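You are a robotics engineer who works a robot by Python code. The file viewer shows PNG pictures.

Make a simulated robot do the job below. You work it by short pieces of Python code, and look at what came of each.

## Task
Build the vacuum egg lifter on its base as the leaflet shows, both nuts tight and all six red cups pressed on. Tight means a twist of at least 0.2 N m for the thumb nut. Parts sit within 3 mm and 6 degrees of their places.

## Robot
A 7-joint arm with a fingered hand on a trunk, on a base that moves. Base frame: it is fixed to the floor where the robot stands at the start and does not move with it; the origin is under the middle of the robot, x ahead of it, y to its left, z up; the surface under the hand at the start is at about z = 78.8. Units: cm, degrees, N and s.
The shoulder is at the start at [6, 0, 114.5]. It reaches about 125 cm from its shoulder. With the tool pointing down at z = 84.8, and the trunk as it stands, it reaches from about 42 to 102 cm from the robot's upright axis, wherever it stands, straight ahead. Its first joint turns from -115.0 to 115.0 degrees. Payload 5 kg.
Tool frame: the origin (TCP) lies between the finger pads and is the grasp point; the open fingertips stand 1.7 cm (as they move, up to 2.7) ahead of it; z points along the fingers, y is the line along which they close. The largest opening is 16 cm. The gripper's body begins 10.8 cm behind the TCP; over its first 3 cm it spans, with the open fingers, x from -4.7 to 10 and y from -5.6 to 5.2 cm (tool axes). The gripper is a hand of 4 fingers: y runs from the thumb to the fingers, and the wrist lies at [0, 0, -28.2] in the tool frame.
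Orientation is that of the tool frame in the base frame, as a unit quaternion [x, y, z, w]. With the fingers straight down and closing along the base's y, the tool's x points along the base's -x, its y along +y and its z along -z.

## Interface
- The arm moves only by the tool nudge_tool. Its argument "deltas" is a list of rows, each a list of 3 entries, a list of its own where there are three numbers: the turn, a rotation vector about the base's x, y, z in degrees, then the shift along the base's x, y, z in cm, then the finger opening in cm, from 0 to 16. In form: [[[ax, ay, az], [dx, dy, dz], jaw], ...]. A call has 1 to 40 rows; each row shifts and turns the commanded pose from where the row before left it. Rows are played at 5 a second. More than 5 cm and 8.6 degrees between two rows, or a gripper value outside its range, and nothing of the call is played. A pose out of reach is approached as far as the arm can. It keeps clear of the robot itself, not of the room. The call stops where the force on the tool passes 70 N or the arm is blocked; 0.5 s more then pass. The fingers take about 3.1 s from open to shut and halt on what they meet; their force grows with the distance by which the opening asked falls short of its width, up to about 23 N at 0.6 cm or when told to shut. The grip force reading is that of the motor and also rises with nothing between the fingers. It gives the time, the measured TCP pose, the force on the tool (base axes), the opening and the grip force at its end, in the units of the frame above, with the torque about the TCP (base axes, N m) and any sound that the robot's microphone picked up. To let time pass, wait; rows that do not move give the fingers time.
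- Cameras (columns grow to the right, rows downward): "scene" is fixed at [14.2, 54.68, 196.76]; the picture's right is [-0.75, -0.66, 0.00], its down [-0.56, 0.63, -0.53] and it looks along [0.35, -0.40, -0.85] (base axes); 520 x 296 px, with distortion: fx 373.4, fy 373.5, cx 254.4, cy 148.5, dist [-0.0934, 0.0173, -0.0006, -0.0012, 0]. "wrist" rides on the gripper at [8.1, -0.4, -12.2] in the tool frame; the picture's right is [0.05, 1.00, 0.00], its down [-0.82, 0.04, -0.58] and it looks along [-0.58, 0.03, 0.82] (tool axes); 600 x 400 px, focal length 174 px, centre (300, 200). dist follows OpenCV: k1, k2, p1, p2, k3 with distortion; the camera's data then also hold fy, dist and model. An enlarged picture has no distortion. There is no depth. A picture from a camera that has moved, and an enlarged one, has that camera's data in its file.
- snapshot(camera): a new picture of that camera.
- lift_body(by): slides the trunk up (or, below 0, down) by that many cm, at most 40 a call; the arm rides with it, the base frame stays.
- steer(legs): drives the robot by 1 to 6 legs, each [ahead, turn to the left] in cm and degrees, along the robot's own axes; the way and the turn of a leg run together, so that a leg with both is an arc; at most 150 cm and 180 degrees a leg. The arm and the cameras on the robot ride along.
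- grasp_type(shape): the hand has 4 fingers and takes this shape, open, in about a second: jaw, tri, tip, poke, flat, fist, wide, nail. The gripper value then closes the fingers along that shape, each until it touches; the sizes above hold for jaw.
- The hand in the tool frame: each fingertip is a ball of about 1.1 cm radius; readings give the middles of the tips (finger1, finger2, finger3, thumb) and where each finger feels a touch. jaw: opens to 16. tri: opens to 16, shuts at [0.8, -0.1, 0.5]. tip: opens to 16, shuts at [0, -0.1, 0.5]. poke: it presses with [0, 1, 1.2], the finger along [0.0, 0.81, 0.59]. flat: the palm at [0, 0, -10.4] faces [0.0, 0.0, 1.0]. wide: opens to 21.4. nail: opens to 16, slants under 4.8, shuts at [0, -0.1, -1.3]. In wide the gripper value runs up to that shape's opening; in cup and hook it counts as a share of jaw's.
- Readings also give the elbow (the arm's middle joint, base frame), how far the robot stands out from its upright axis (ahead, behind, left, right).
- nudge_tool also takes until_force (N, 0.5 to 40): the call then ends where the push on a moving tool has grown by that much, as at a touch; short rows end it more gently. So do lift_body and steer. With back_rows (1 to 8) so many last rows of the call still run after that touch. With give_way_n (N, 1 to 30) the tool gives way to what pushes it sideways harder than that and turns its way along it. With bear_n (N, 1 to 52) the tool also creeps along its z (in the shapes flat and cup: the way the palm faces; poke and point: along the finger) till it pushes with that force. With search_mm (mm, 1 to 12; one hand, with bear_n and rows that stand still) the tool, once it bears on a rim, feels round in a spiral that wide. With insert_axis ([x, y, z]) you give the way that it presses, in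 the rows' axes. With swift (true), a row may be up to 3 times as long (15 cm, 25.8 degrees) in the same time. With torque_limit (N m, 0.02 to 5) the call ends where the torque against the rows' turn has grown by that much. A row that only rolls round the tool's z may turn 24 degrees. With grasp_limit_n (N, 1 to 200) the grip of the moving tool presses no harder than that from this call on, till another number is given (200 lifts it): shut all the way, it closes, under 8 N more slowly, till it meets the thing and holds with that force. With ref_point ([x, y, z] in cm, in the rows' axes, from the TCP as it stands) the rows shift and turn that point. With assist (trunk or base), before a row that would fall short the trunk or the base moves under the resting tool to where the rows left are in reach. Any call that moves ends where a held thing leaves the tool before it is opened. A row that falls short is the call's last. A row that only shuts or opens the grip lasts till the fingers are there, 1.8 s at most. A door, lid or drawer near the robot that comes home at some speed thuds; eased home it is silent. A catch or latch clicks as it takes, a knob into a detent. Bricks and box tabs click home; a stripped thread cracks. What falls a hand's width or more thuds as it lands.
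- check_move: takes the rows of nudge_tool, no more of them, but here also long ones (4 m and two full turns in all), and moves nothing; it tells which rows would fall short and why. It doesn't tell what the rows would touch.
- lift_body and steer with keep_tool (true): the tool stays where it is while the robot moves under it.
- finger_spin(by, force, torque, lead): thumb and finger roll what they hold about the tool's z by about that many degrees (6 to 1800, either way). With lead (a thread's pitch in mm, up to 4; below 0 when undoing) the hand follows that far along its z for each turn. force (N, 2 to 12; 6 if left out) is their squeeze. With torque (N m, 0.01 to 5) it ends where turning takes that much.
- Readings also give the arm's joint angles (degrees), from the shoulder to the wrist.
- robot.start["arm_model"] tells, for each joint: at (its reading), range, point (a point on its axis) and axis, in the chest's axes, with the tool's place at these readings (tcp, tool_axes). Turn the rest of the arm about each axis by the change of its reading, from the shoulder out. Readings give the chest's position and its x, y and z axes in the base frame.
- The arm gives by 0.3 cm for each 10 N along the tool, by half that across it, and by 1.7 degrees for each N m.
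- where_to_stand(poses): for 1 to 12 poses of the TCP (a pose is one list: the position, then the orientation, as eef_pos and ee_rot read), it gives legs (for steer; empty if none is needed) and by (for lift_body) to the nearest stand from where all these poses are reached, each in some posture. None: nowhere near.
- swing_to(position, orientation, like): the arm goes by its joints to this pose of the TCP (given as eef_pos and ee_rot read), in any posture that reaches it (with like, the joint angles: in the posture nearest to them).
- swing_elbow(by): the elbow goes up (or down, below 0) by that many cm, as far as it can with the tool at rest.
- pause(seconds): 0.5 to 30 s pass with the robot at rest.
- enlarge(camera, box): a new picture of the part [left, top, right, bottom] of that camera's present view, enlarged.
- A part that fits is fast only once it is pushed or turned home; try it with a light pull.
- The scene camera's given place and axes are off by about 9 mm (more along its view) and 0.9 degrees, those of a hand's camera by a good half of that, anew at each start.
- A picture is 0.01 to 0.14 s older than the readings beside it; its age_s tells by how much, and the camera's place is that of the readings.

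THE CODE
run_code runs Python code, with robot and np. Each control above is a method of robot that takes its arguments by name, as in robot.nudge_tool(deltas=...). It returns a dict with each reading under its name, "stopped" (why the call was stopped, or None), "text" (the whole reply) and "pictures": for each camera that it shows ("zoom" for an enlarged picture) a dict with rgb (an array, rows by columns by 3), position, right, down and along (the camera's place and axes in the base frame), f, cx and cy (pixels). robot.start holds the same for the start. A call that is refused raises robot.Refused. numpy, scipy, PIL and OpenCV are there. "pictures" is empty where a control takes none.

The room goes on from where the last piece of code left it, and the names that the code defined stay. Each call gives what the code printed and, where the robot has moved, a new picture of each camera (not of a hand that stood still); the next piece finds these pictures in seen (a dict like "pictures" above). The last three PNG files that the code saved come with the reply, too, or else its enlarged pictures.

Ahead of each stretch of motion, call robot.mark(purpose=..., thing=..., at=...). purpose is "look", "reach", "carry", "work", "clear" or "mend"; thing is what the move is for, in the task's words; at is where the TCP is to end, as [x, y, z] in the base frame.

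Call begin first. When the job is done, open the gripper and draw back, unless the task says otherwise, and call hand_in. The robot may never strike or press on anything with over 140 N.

Request:
begin()

```text
The code runs in /workdir/runs/start0.
t: 0.0
eef_pos: [48.89, -41.05, 109.28]
ee_rot: [0.0, 1.0, -0.001, 0.0]
wrist_force: [-0.6, 0.3, 0.3]
torque: [0.03, 0.02, 0.0]
width: 15.97
gripper_force: 0.0
shape: jaw
fingertips: [[2.96, 8.97, 0.75], [0.02, 8.98, 0.74], [-3.02, 9.02, 0.76], [-0.01, -9.19, 0.38]]
joint angles: [66.5, 19.7, 27.6, 107.8, -10.9, 55.1, -123.9]
elbow: [15.83, -18.03, 160.5]
trunk travel left (down, up): [-50.0, 49.0]
robot x, y, heading: [-0.09, 0.06, 0.2]
stands out: [55.6, 31.0, 35.0, 51.9]
chest position: [-0.01, 0.01, 114.45]
chest axes: [[1.0, 0.0, 0.0], [0.0, 1.0, 0.0001], [0.0, -0.0001, 1.0]]
at 0 s; pictures: scene, wrist
```

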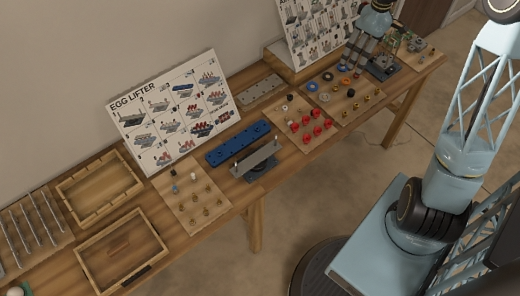

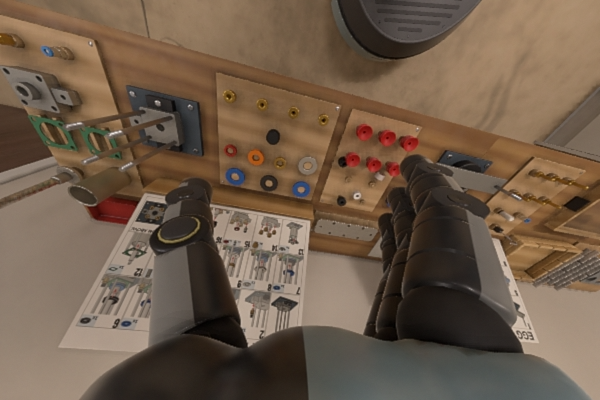

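```python
from PIL import Image
import cv2
print(robot.start.keys())
print(robot.start['arm_model'])
for k,v in robot.start['pictures'].items():
    print(k,{a:(b if a!='rgb' else b.shape) for a,b in v.items()})
r=robot.enlarge(camera='scene', box=[100,45,250,180])
print(r['text'])
p=r['pictures']['zoom']
print({a:(b if a!='rgb' else b.shape) for a,b in p.items()})
```

```text
dict_keys(['stopped', 'text', 't', 'eef_pos', 'ee_rot', 'wrist_force', 'torque', 'width', 'gripper_force', 'shape', 'fingertips', 'joint angles', 'elbow', 'trunk travel left (down, up)', 'robot x, y, heading', 'stands out', 'chest position', 'chest axes', 'pictures', 'arm_model'])
{'at': [66.5, 19.67, 27.63, 107.83, -10.94, 55.08, -123.93], 'range': [[-112.0, 112.0], [-18.0, 155.0], [-147.0, 147.0], [2.0, 147.0], [-164.0, 164.0], [-115.0, 115.0], [-172.0, 172.0]], 'point': [[6.0, 0.01, -9.99], [5.99, 0.01, 0.01], [8.0, -4.61, 14.11], [15.97, -17.9, 45.73], [27.56, -26.69, 40.77], [48.88, -41.03, 22.84], [48.88, -41.03, 15.84]], 'axis': [[0.0, -0.0001, -1.0], [0.917, 0.3988, 0.0], [0.1342, -0.3086, 0.9417], [0.6383, 0.7538, 0.1561], [0.6805, -0.4578, -0.5722], [0.5585, 0.8295, 0.0005], [0.0006, 0.0002, -1.0]], 'slides': [False, False, False, False, False, False, False], 'tcp': [48.9, -41.03, -5.33], 'tool_axes': [[-1.0, 0.0003, -0.0006], [0.0003, 1.0, 0.0002], [0.0006, 0.0002, -1.0]]}
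scene {'position': array([ 14.2 ,  54.68, 196.76]), 'right': array([-0.748 , -0.6637,  0.    ]), 'down': array([-0.5633,  0.6349, -0.5287]), 'along': array([ 0.3509, -0.3955, -0.8488]), 'f': 373.4, 'cx': 254.4, 'cy': 148.5, 'fy': 373.5, 'dist': array([-0.0934,  0.0173, -0.0006, -0.0012,  0.    ]), 'model': 'radial', 'age_s': 0.116, 'rgb': (296, 520, 3)}
wrist {'position': array([ 40.75, -41.61, 121.44]), 'right': array([-5.250e-02,  9.986e-01,  9.000e-04]), 'down': array([0.8151, 0.0424, 0.5778]), 'along': array([ 0.5769,  0.0311, -0.8162]), 'f': 173.6, 'cx': 300.0, 'cy': 200.0, 'age_s': 0.024, 'rgb': (400, 600, 3)}
2.14 times; it has an f, cx and cy of its own
{'position': array([ 14.2 ,  54.68, 196.76]), 'right': array([-0.748 , -0.6637,  0.    ]), 'down': array([-0.5633,  0.6349, -0.5287]), 'along': array([ 0.3509, -0.3955, -0.8488]), 'f': 800.6, 'cx': 433.6, 'cy': 226.6, 'age_s': 0.116, 'rgb': (295, 520, 3)}
at 0 s; pictures: 002_zoom.png
```

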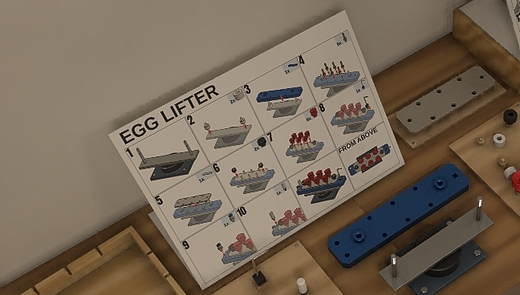

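```python
def save(img,name,scale=1):
    im=Image.fromarray(np.asarray(img).astype(np.uint8))
    if scale!=1: im=im.resize((int(im.width*scale),int(im.height*scale)),Image.LANCZOS)
    im.save(name)
def zoom(cam,box):
    r=robot.enlarge(camera=cam, box=box)
    return r['pictures']['zoom']
def proj(p,P):
    P=np.atleast_2d(np.array(P,float))-p['position']
    x=P@p['right'];y=P@p['down'];z=P@p['along']
    x=x/z;y=y/z
    if 'dist' in p and p['dist'] is not None:
        k1,k2,p1,p2,k3=p['dist'];r2=x*x+y*y
        rad=1+k1*r2+k2*r2**2+k3*r2**3
        x,y=x*rad+2*p1*x*y+p2*(r2+2*x*x), y*rad+p1*(r2+2*y*y)+2*p2*x*y
    return np.stack([p['cx']+p['f']*x,p['cy']+p.get('fy',p['f'])*y],-1)
def ray(p,u,v):
    x=(u-p['cx'])/p['f'];y=(v-p['cy'])/p.get('fy',p['f'])
    if 'dist' in p and p['dist'] is not None:
        K=np.array([[p['f'],0,p['cx']],[0,p.get('fy',p['f']),p['cy']],[0,0,1]])
        x,y=cv2.undistortPoints(np.array([[[u,v]]],float),K,np.array(p['dist'],float))[0,0]
    d=p['along']+x*p['right']+y*p['down']
    return d/np.linalg.norm(d)
def onz(p,u,v,z):
    d=ray(p,u,v);return p['position']+d*(z-p['position'][2])/d[2]
z1=zoom('scene',[115,95,201,144]);z2=zoom('scene',[160,60,246,109]);z3=zoom('scene',[120,130,206,179])
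save(z1['rgb'],'a.png',2);save(z2['rgb'],'b.png',2);save(z3['rgb'],'c.png',2)
```

```text
at 0 s; pictures: a.png, b.png, c.png
```

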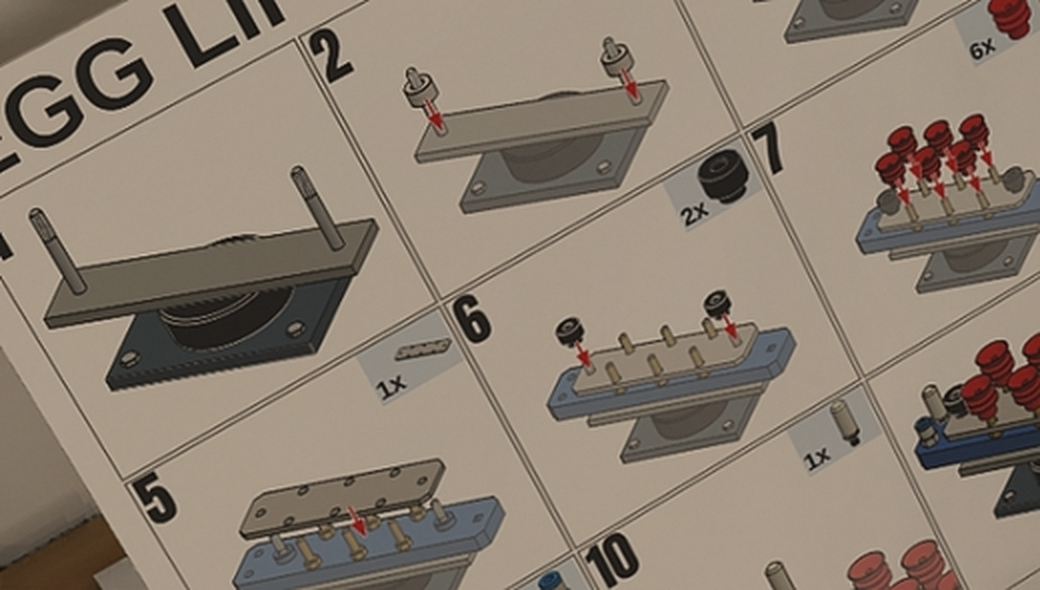

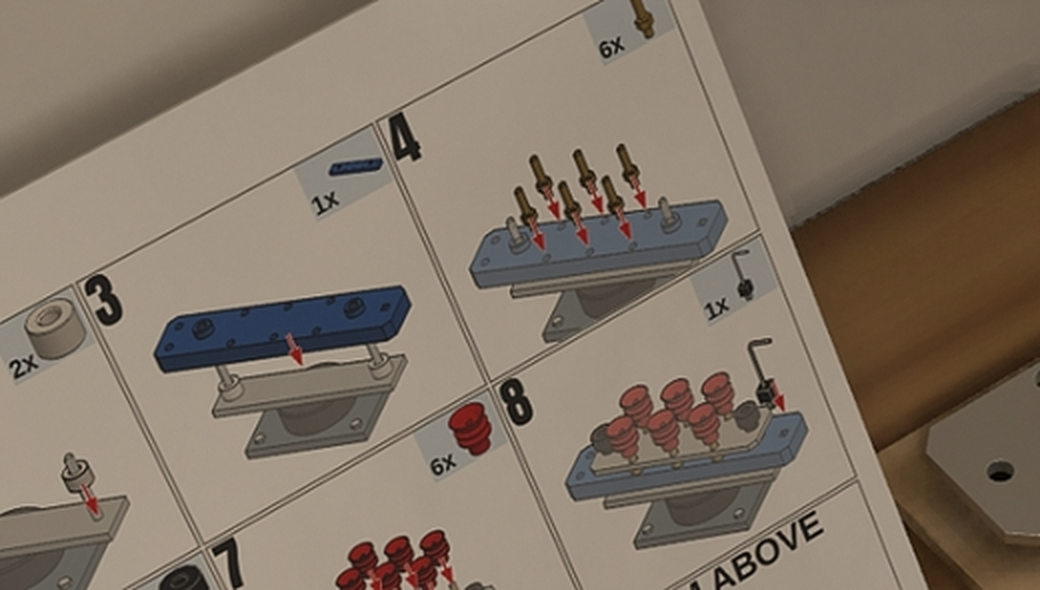

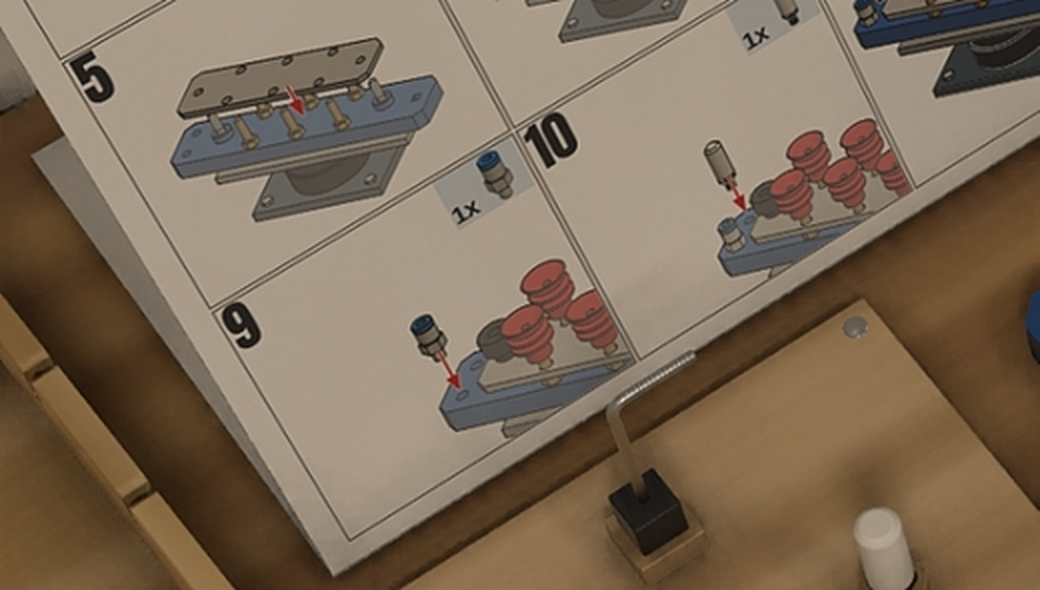

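```python
z4=zoom('scene',[175,100,261,149]);z5=zoom('scene',[198,115,298,190]);z6=zoom('scene',[145,150,245,240])
save(z4['rgb'],'a.png',2.5);save(z5['rgb'],'b.png',2.5);save(z6['rgb'],'c.png',2.5)
```

```text
at 0 s; pictures: a.png, b.png, c.png
```

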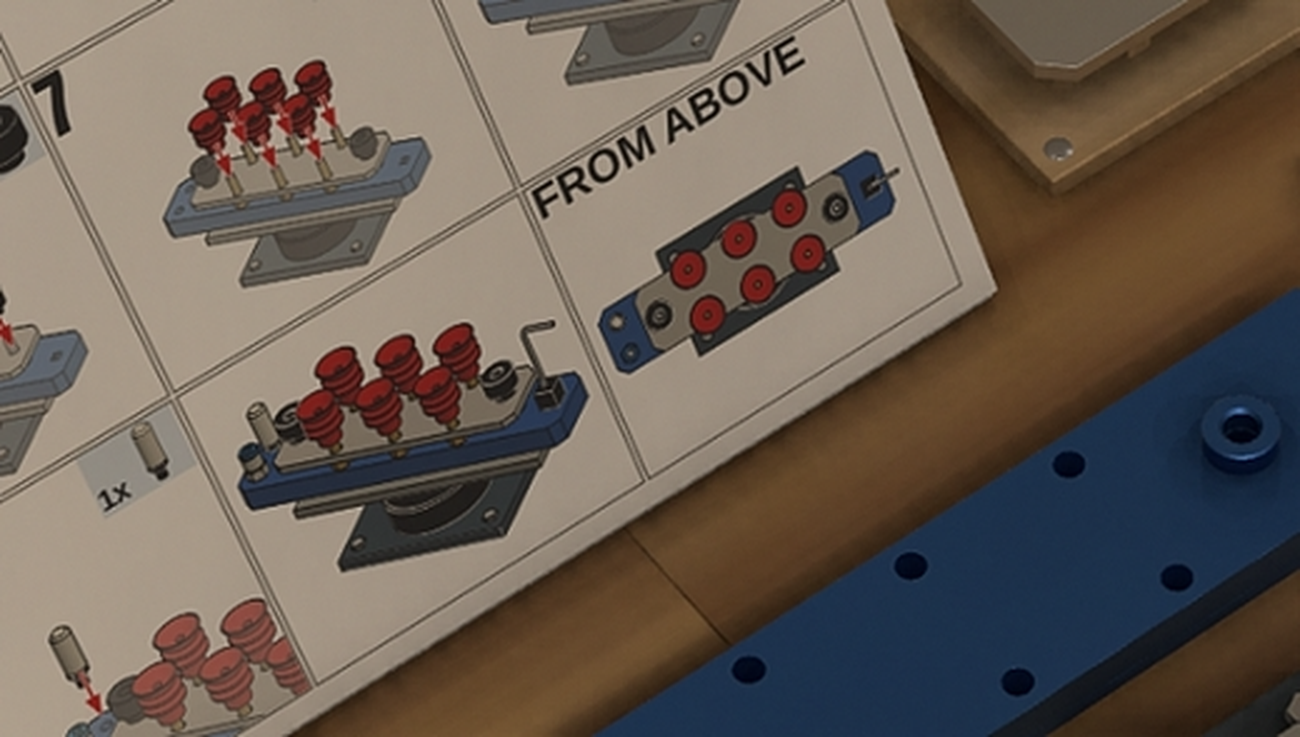

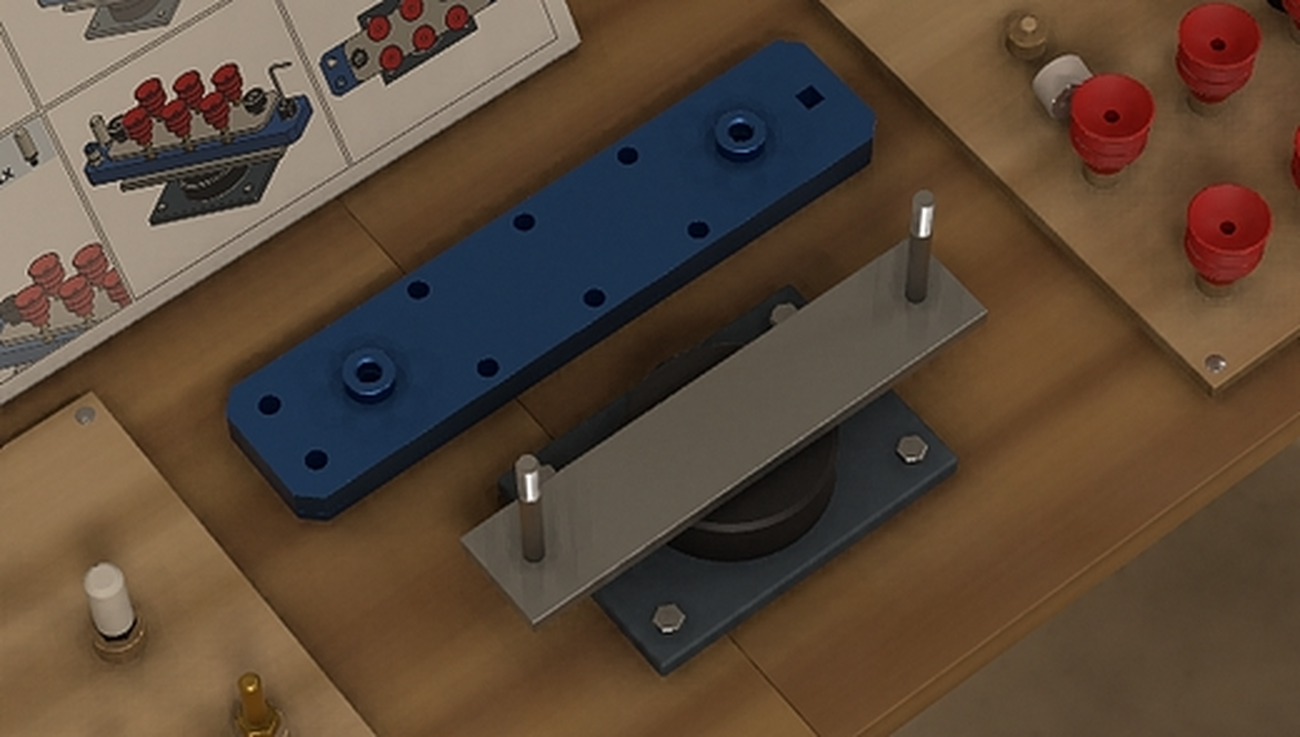

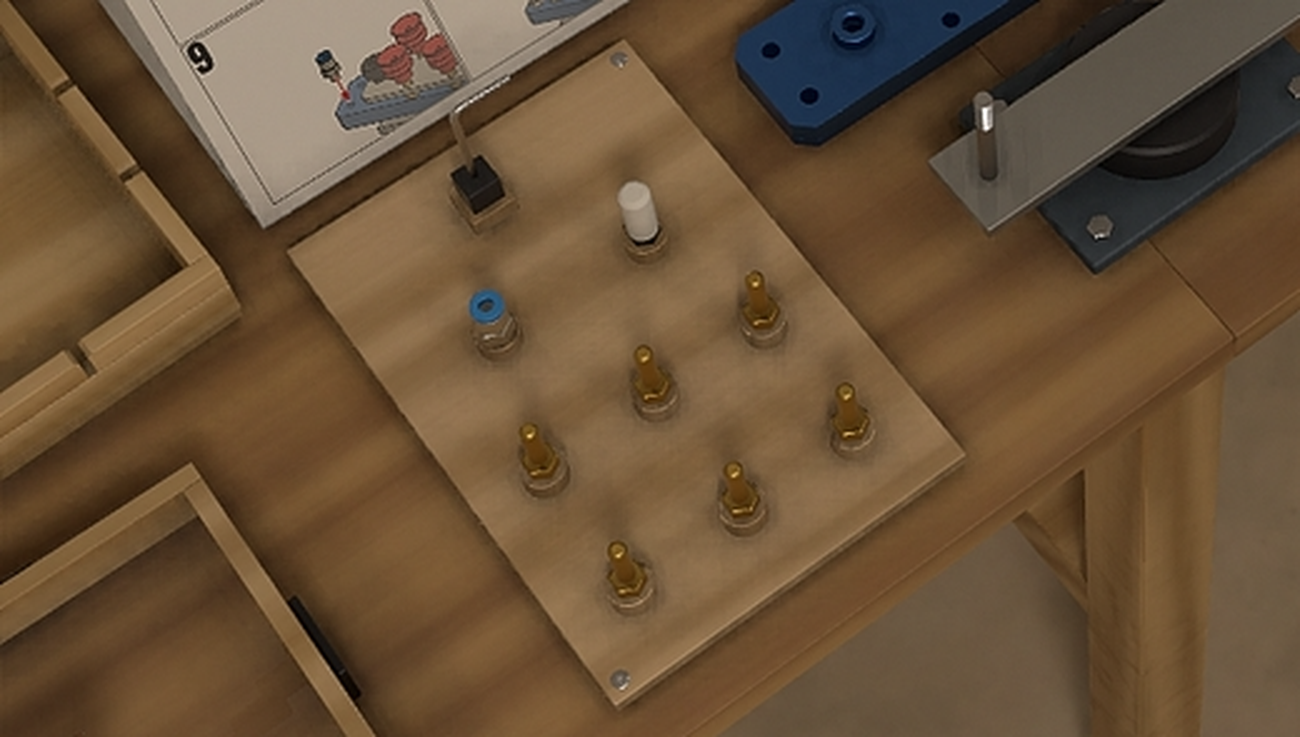

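```python
z7=zoom('scene',[255,85,345,160]);z8=zoom('scene',[225,60,311,115]);z9=zoom('wrist',[310,100,430,250])
save(z7['rgb'],'a.png',2.5);save(z8['rgb'],'b.png',2.5);save(z9['rgb'],'c.png',2.5)
```

```text
at 0 s; pictures: a.png, b.png, c.png
```

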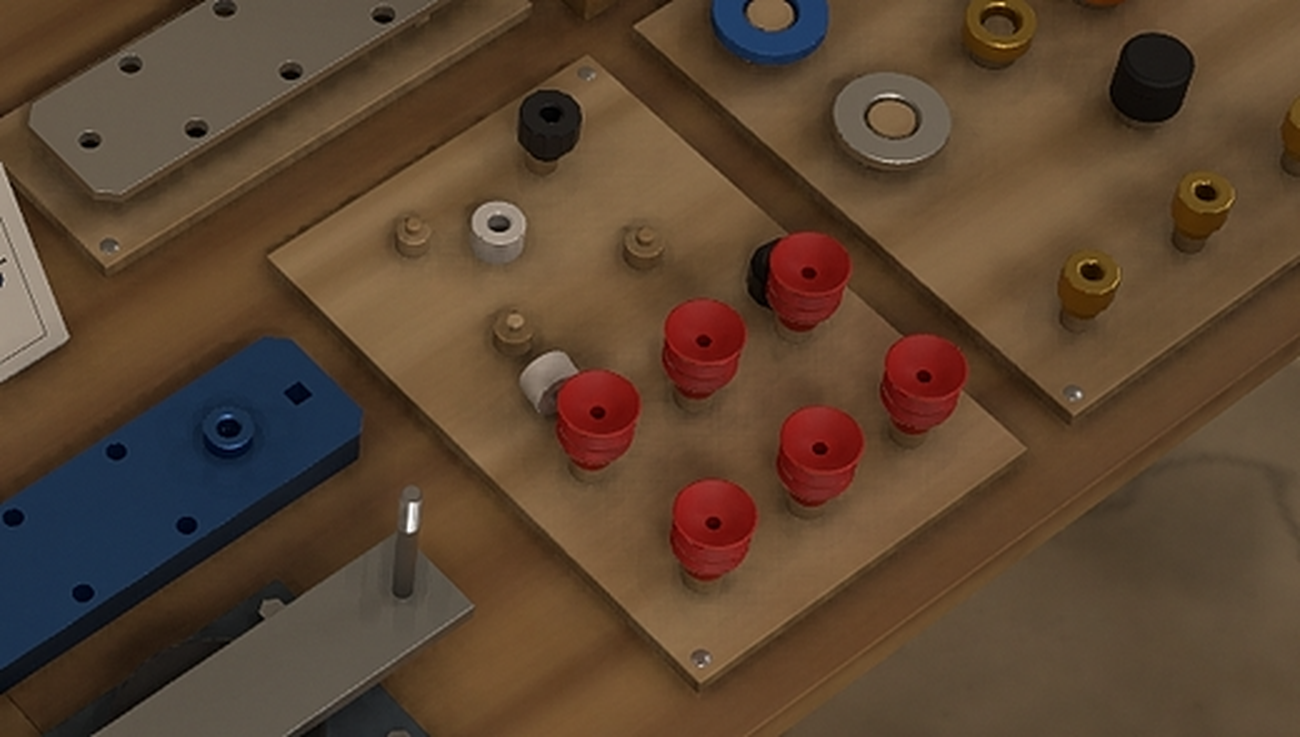

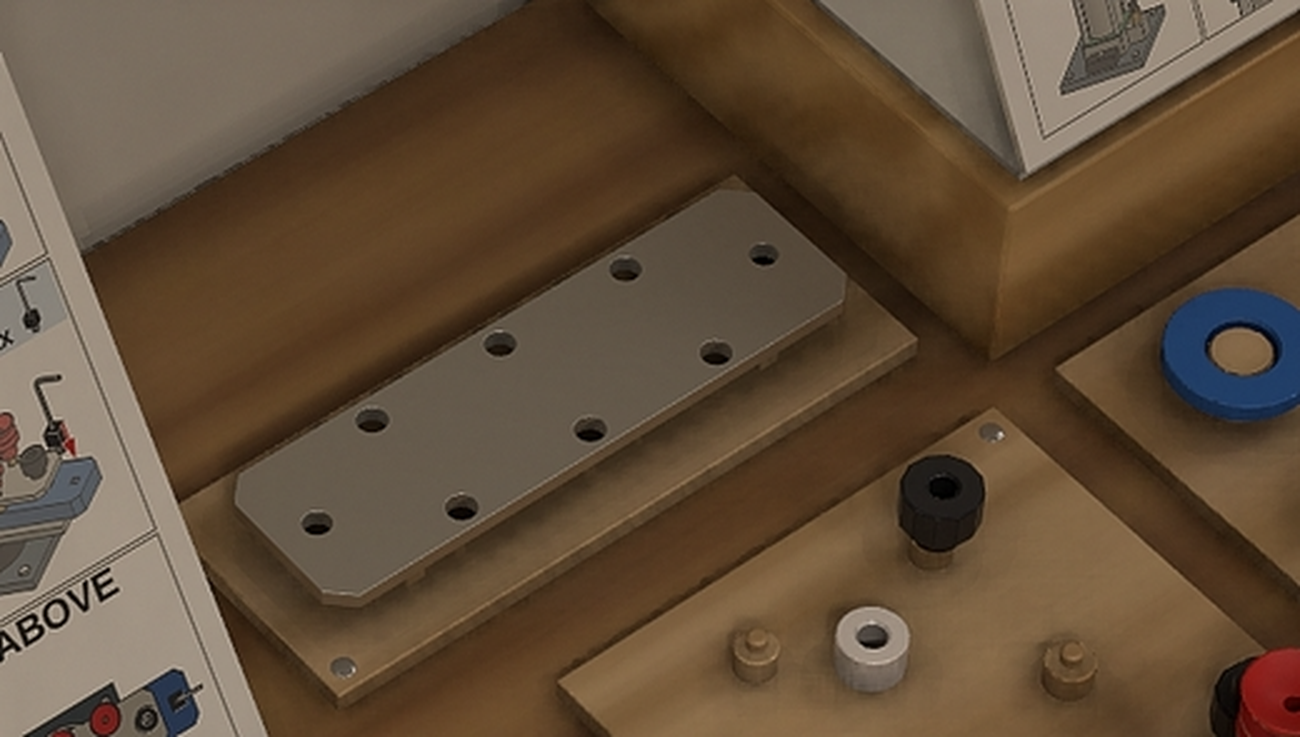

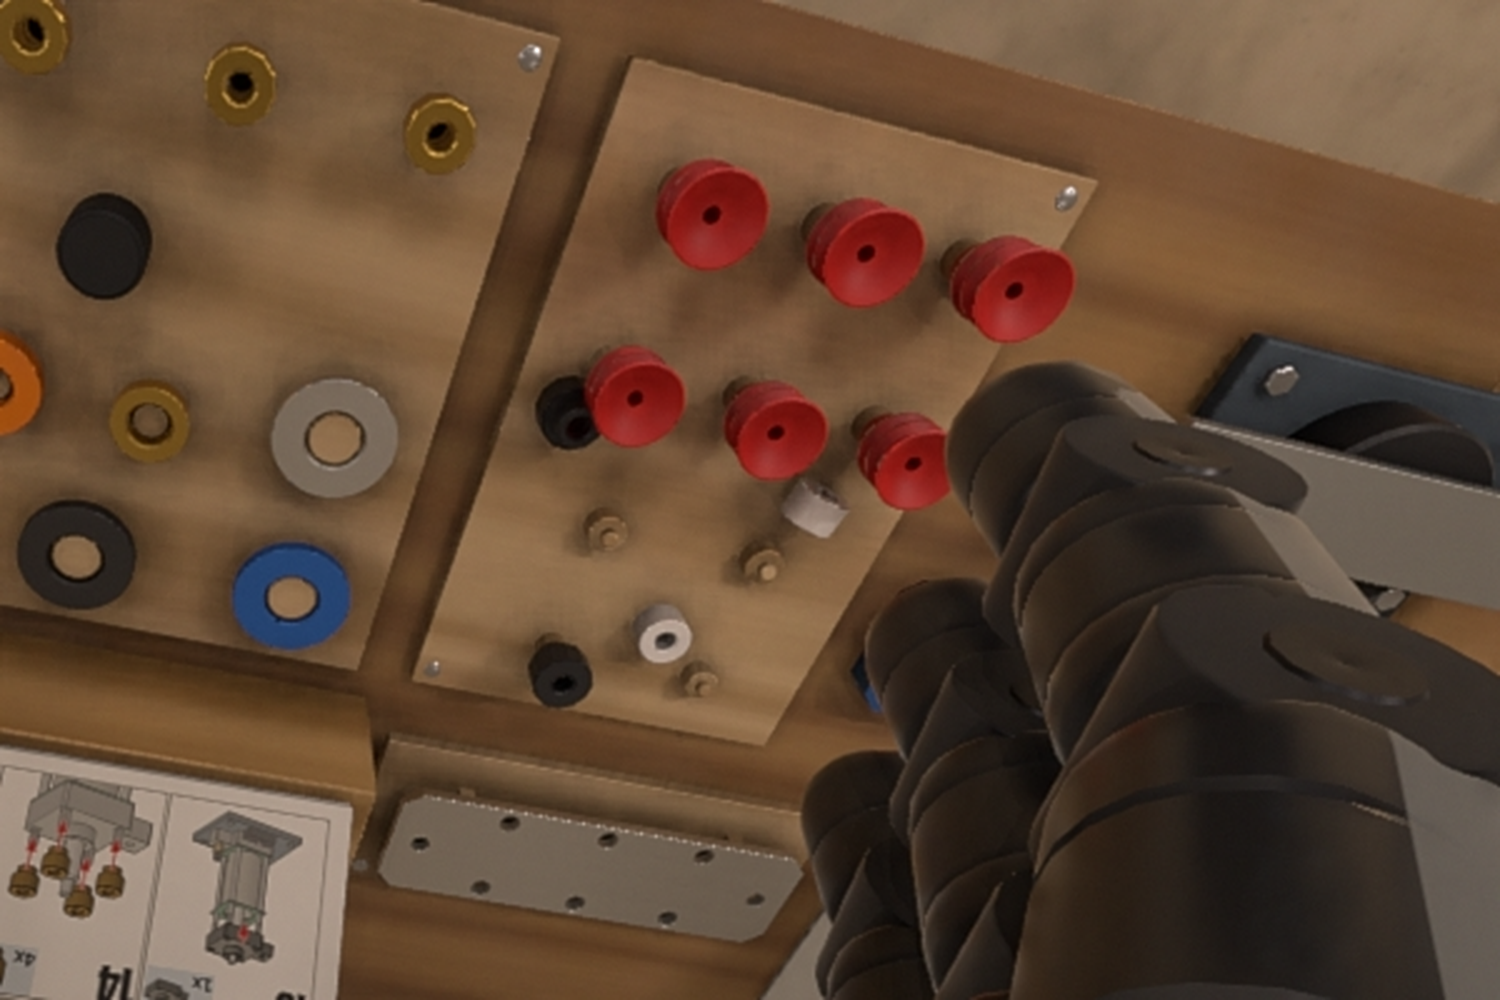

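```python
za=zoom('wrist',[325,140,405,215]);zb=zoom('scene',[262,92,348,141])
save(za['rgb'],'a.png',2.5);save(zb['rgb'][40:260,120:430],'b.png',4.5)
print({a:(b if a!='rgb' else b.shape) for a,b in za.items()})
print({a:(b if a!='rgb' else b.shape) for a,b in zb.items()})
S=robot.start['pictures']['scene'];W0=robot.start['pictures']['wrist']
for nm,(u,v) in dict(base=(253,160),traycorner=(303,152),left=(190,195)).items(): print(nm,onz(S,u,v,79))
```

```text
{'position': array([ 40.75, -41.61, 121.44]), 'right': array([-5.250e-02,  9.986e-01,  9.000e-04]), 'down': array([0.8151, 0.0424, 0.5778]), 'along': array([ 0.5769,  0.0311, -0.8162]), 'f': 926.1, 'cx': -46.7, 'cy': 320.0, 'age_s': 0.024, 'rgb': (400, 600, 3)}
{'position': array([ 14.2 ,  54.68, 196.76]), 'right': array([-0.748 , -0.6637,  0.    ]), 'down': array([-0.5633,  0.6349, -0.5287]), 'along': array([ 0.3509, -0.3955, -0.8488]), 'f': 2228.3, 'cx': -44.3, 'cy': 339.8, 'age_s': 0.116, 'rgb': (295, 520, 3)}
base [59.98703066  3.8422554  79.        ]
traycorner [ 48.41300767 -10.98771418  79.        ]
left [66.96680809 28.77781021 79.        ]
at 0 s; pictures: a.png, b.png
```

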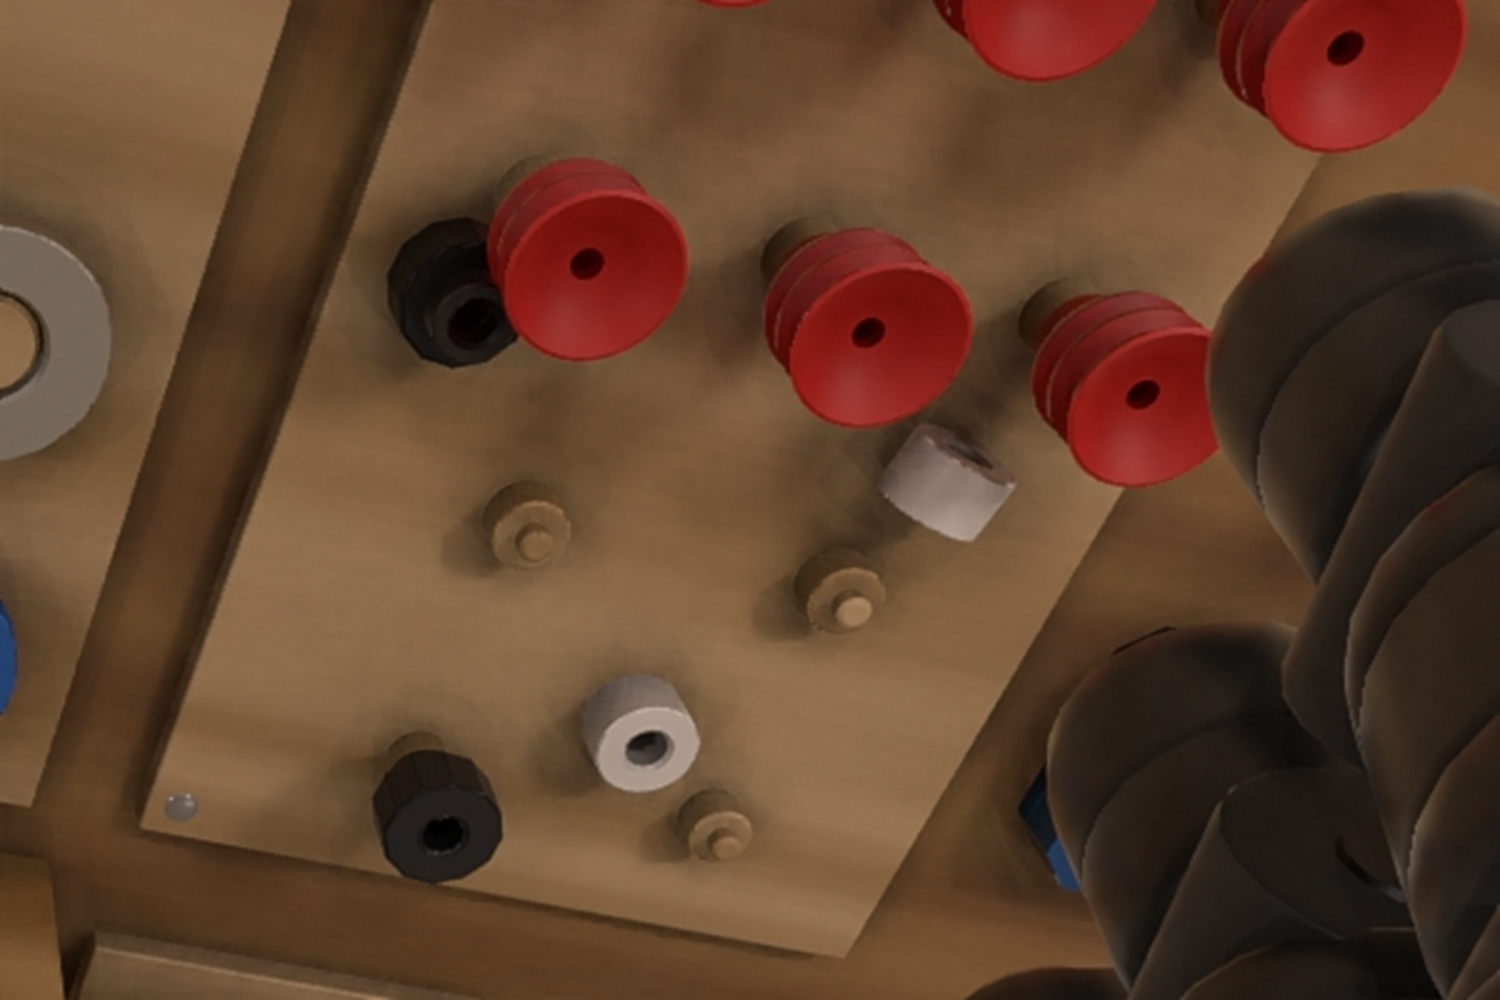

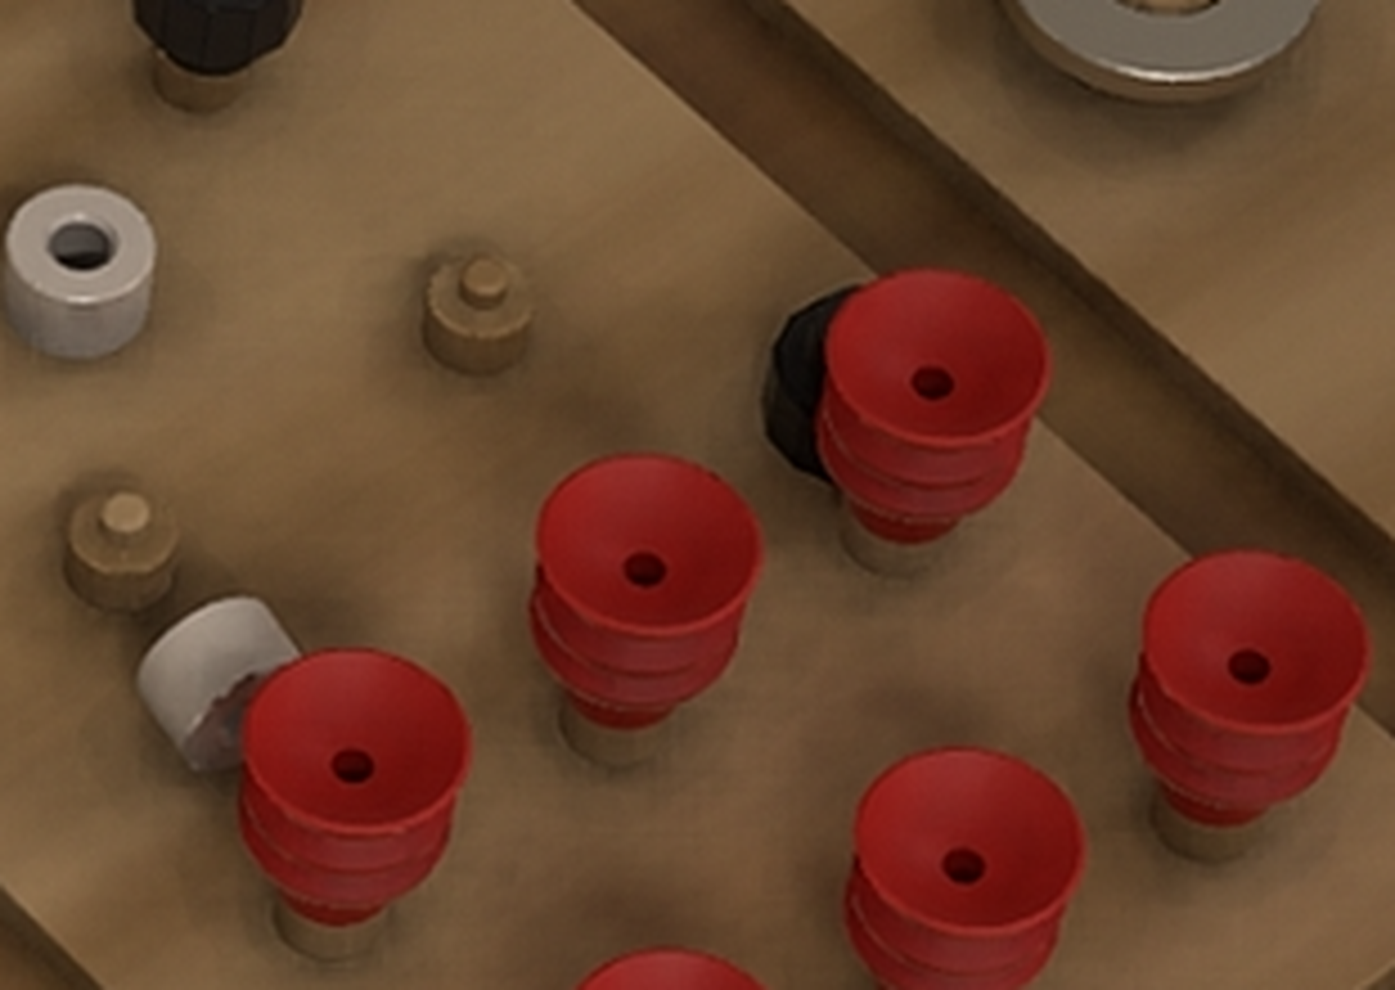

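```python
import time, os, pickle
print(os.getcwd())
from scipy.spatial.transform import Rotation as Rot
def mosaic(cam,box,k=6):
    # returns pinhole picture at k times over the given box (in undistorted-ish px)
    w,h=(520,296) if cam=='scene' else (600,400)
    tw,th=w/k,h/k
    l,t,r_,b=box
    nx=max(1,int(np.ceil((r_-l)/(tw*0.9)-1e-6)));ny=max(1,int(np.ceil((b-t)/(th*0.9)-1e-6)))
    tiles=[]
    for j in range(ny):
        for i in range(nx):
            x0=l+(0 if nx==1 else i*(r_-l-tw)/(nx-1));y0=t+(0 if ny==1 else j*(b-t-th)/(ny-1))
            x0=min(max(x0,0),w-tw);y0=min(max(y0,0),h-th)
            tiles.append(zoom(cam,[float(x0),float(y0),float(x0+tw),float(y0+th)]))
    F=tiles[0]['f']
    ext=np.array([[(-p['cx'])/p['f'],(-p['cy'])/p['f'],(p['rgb'].shape[1]-p['cx'])/p['f'],(p['rgb'].shape[0]-p['cy'])/p['f']] for p in tiles])*F
    x0,y0=np.floor(ext[:,:2].min(0));x1,y1=np.ceil(ext[:,2:].max(0))
    Wd,Hd=int(x1-x0),int(y1-y0)
    acc=np.zeros((Hd,Wd,3),np.float32);wt=np.zeros((Hd,Wd),np.float32)
    for p in tiles:
        s=F/p['f'];M=np.array([[s,0,-x0-s*p['cx']+0.5*s-0.5],[0,s,-y0-s*p['cy']+0.5*s-0.5]])
        hh,ww=p['rgb'].shape[:2]
        m=np.minimum.outer(np.minimum(np.arange(hh)+1,hh-np.arange(hh)),np.minimum(np.arange(ww)+1,ww-np.arange(ww))).astype(np.float32)
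        m=np.clip(m-1,0,20)
        mw=cv2.warpAffine(m,M,(Wd,Hd))
        acc+=cv2.warpAffine(p['rgb'].astype(np.float32),M,(Wd,Hd),flags=cv2.INTER_CUBIC,borderMode=cv2.BORDER_REPLICATE)*mw[...,None];wt+=mw
    out={a:tiles[0][a] for a in ['position','right','down','along']}
    out.update(f=F,cx=-x0,cy=-y0,rgb=np.clip(acc/np.maximum(wt,1e-6)[...,None],0,255).astype(np.uint8),cam=cam)
    return out
t0=time.time()
MS0=mosaic('scene',[140,60,390,245])
print(time.time()-t0,MS0['rgb'].shape,MS0['f'],MS0['cx'],MS0['cy'])
MW0=mosaic('wrist',[210,60,600,250])
print(time.time()-t0,MW0['rgb'].shape,MW0['f'],MW0['cx'],MW0['cy'])
save(MS0['rgb'],'a.png');save(MW0['rgb'],'b.png')
```

```text
/workdir/runs/start0
14.28627896308899 (1107, 1497, 3) 2189.4 683.0 529.0
32.17760729789734 (1140, 2340, 3) 1041.4 540.0 840.0
at 0 s; pictures: a.png
```

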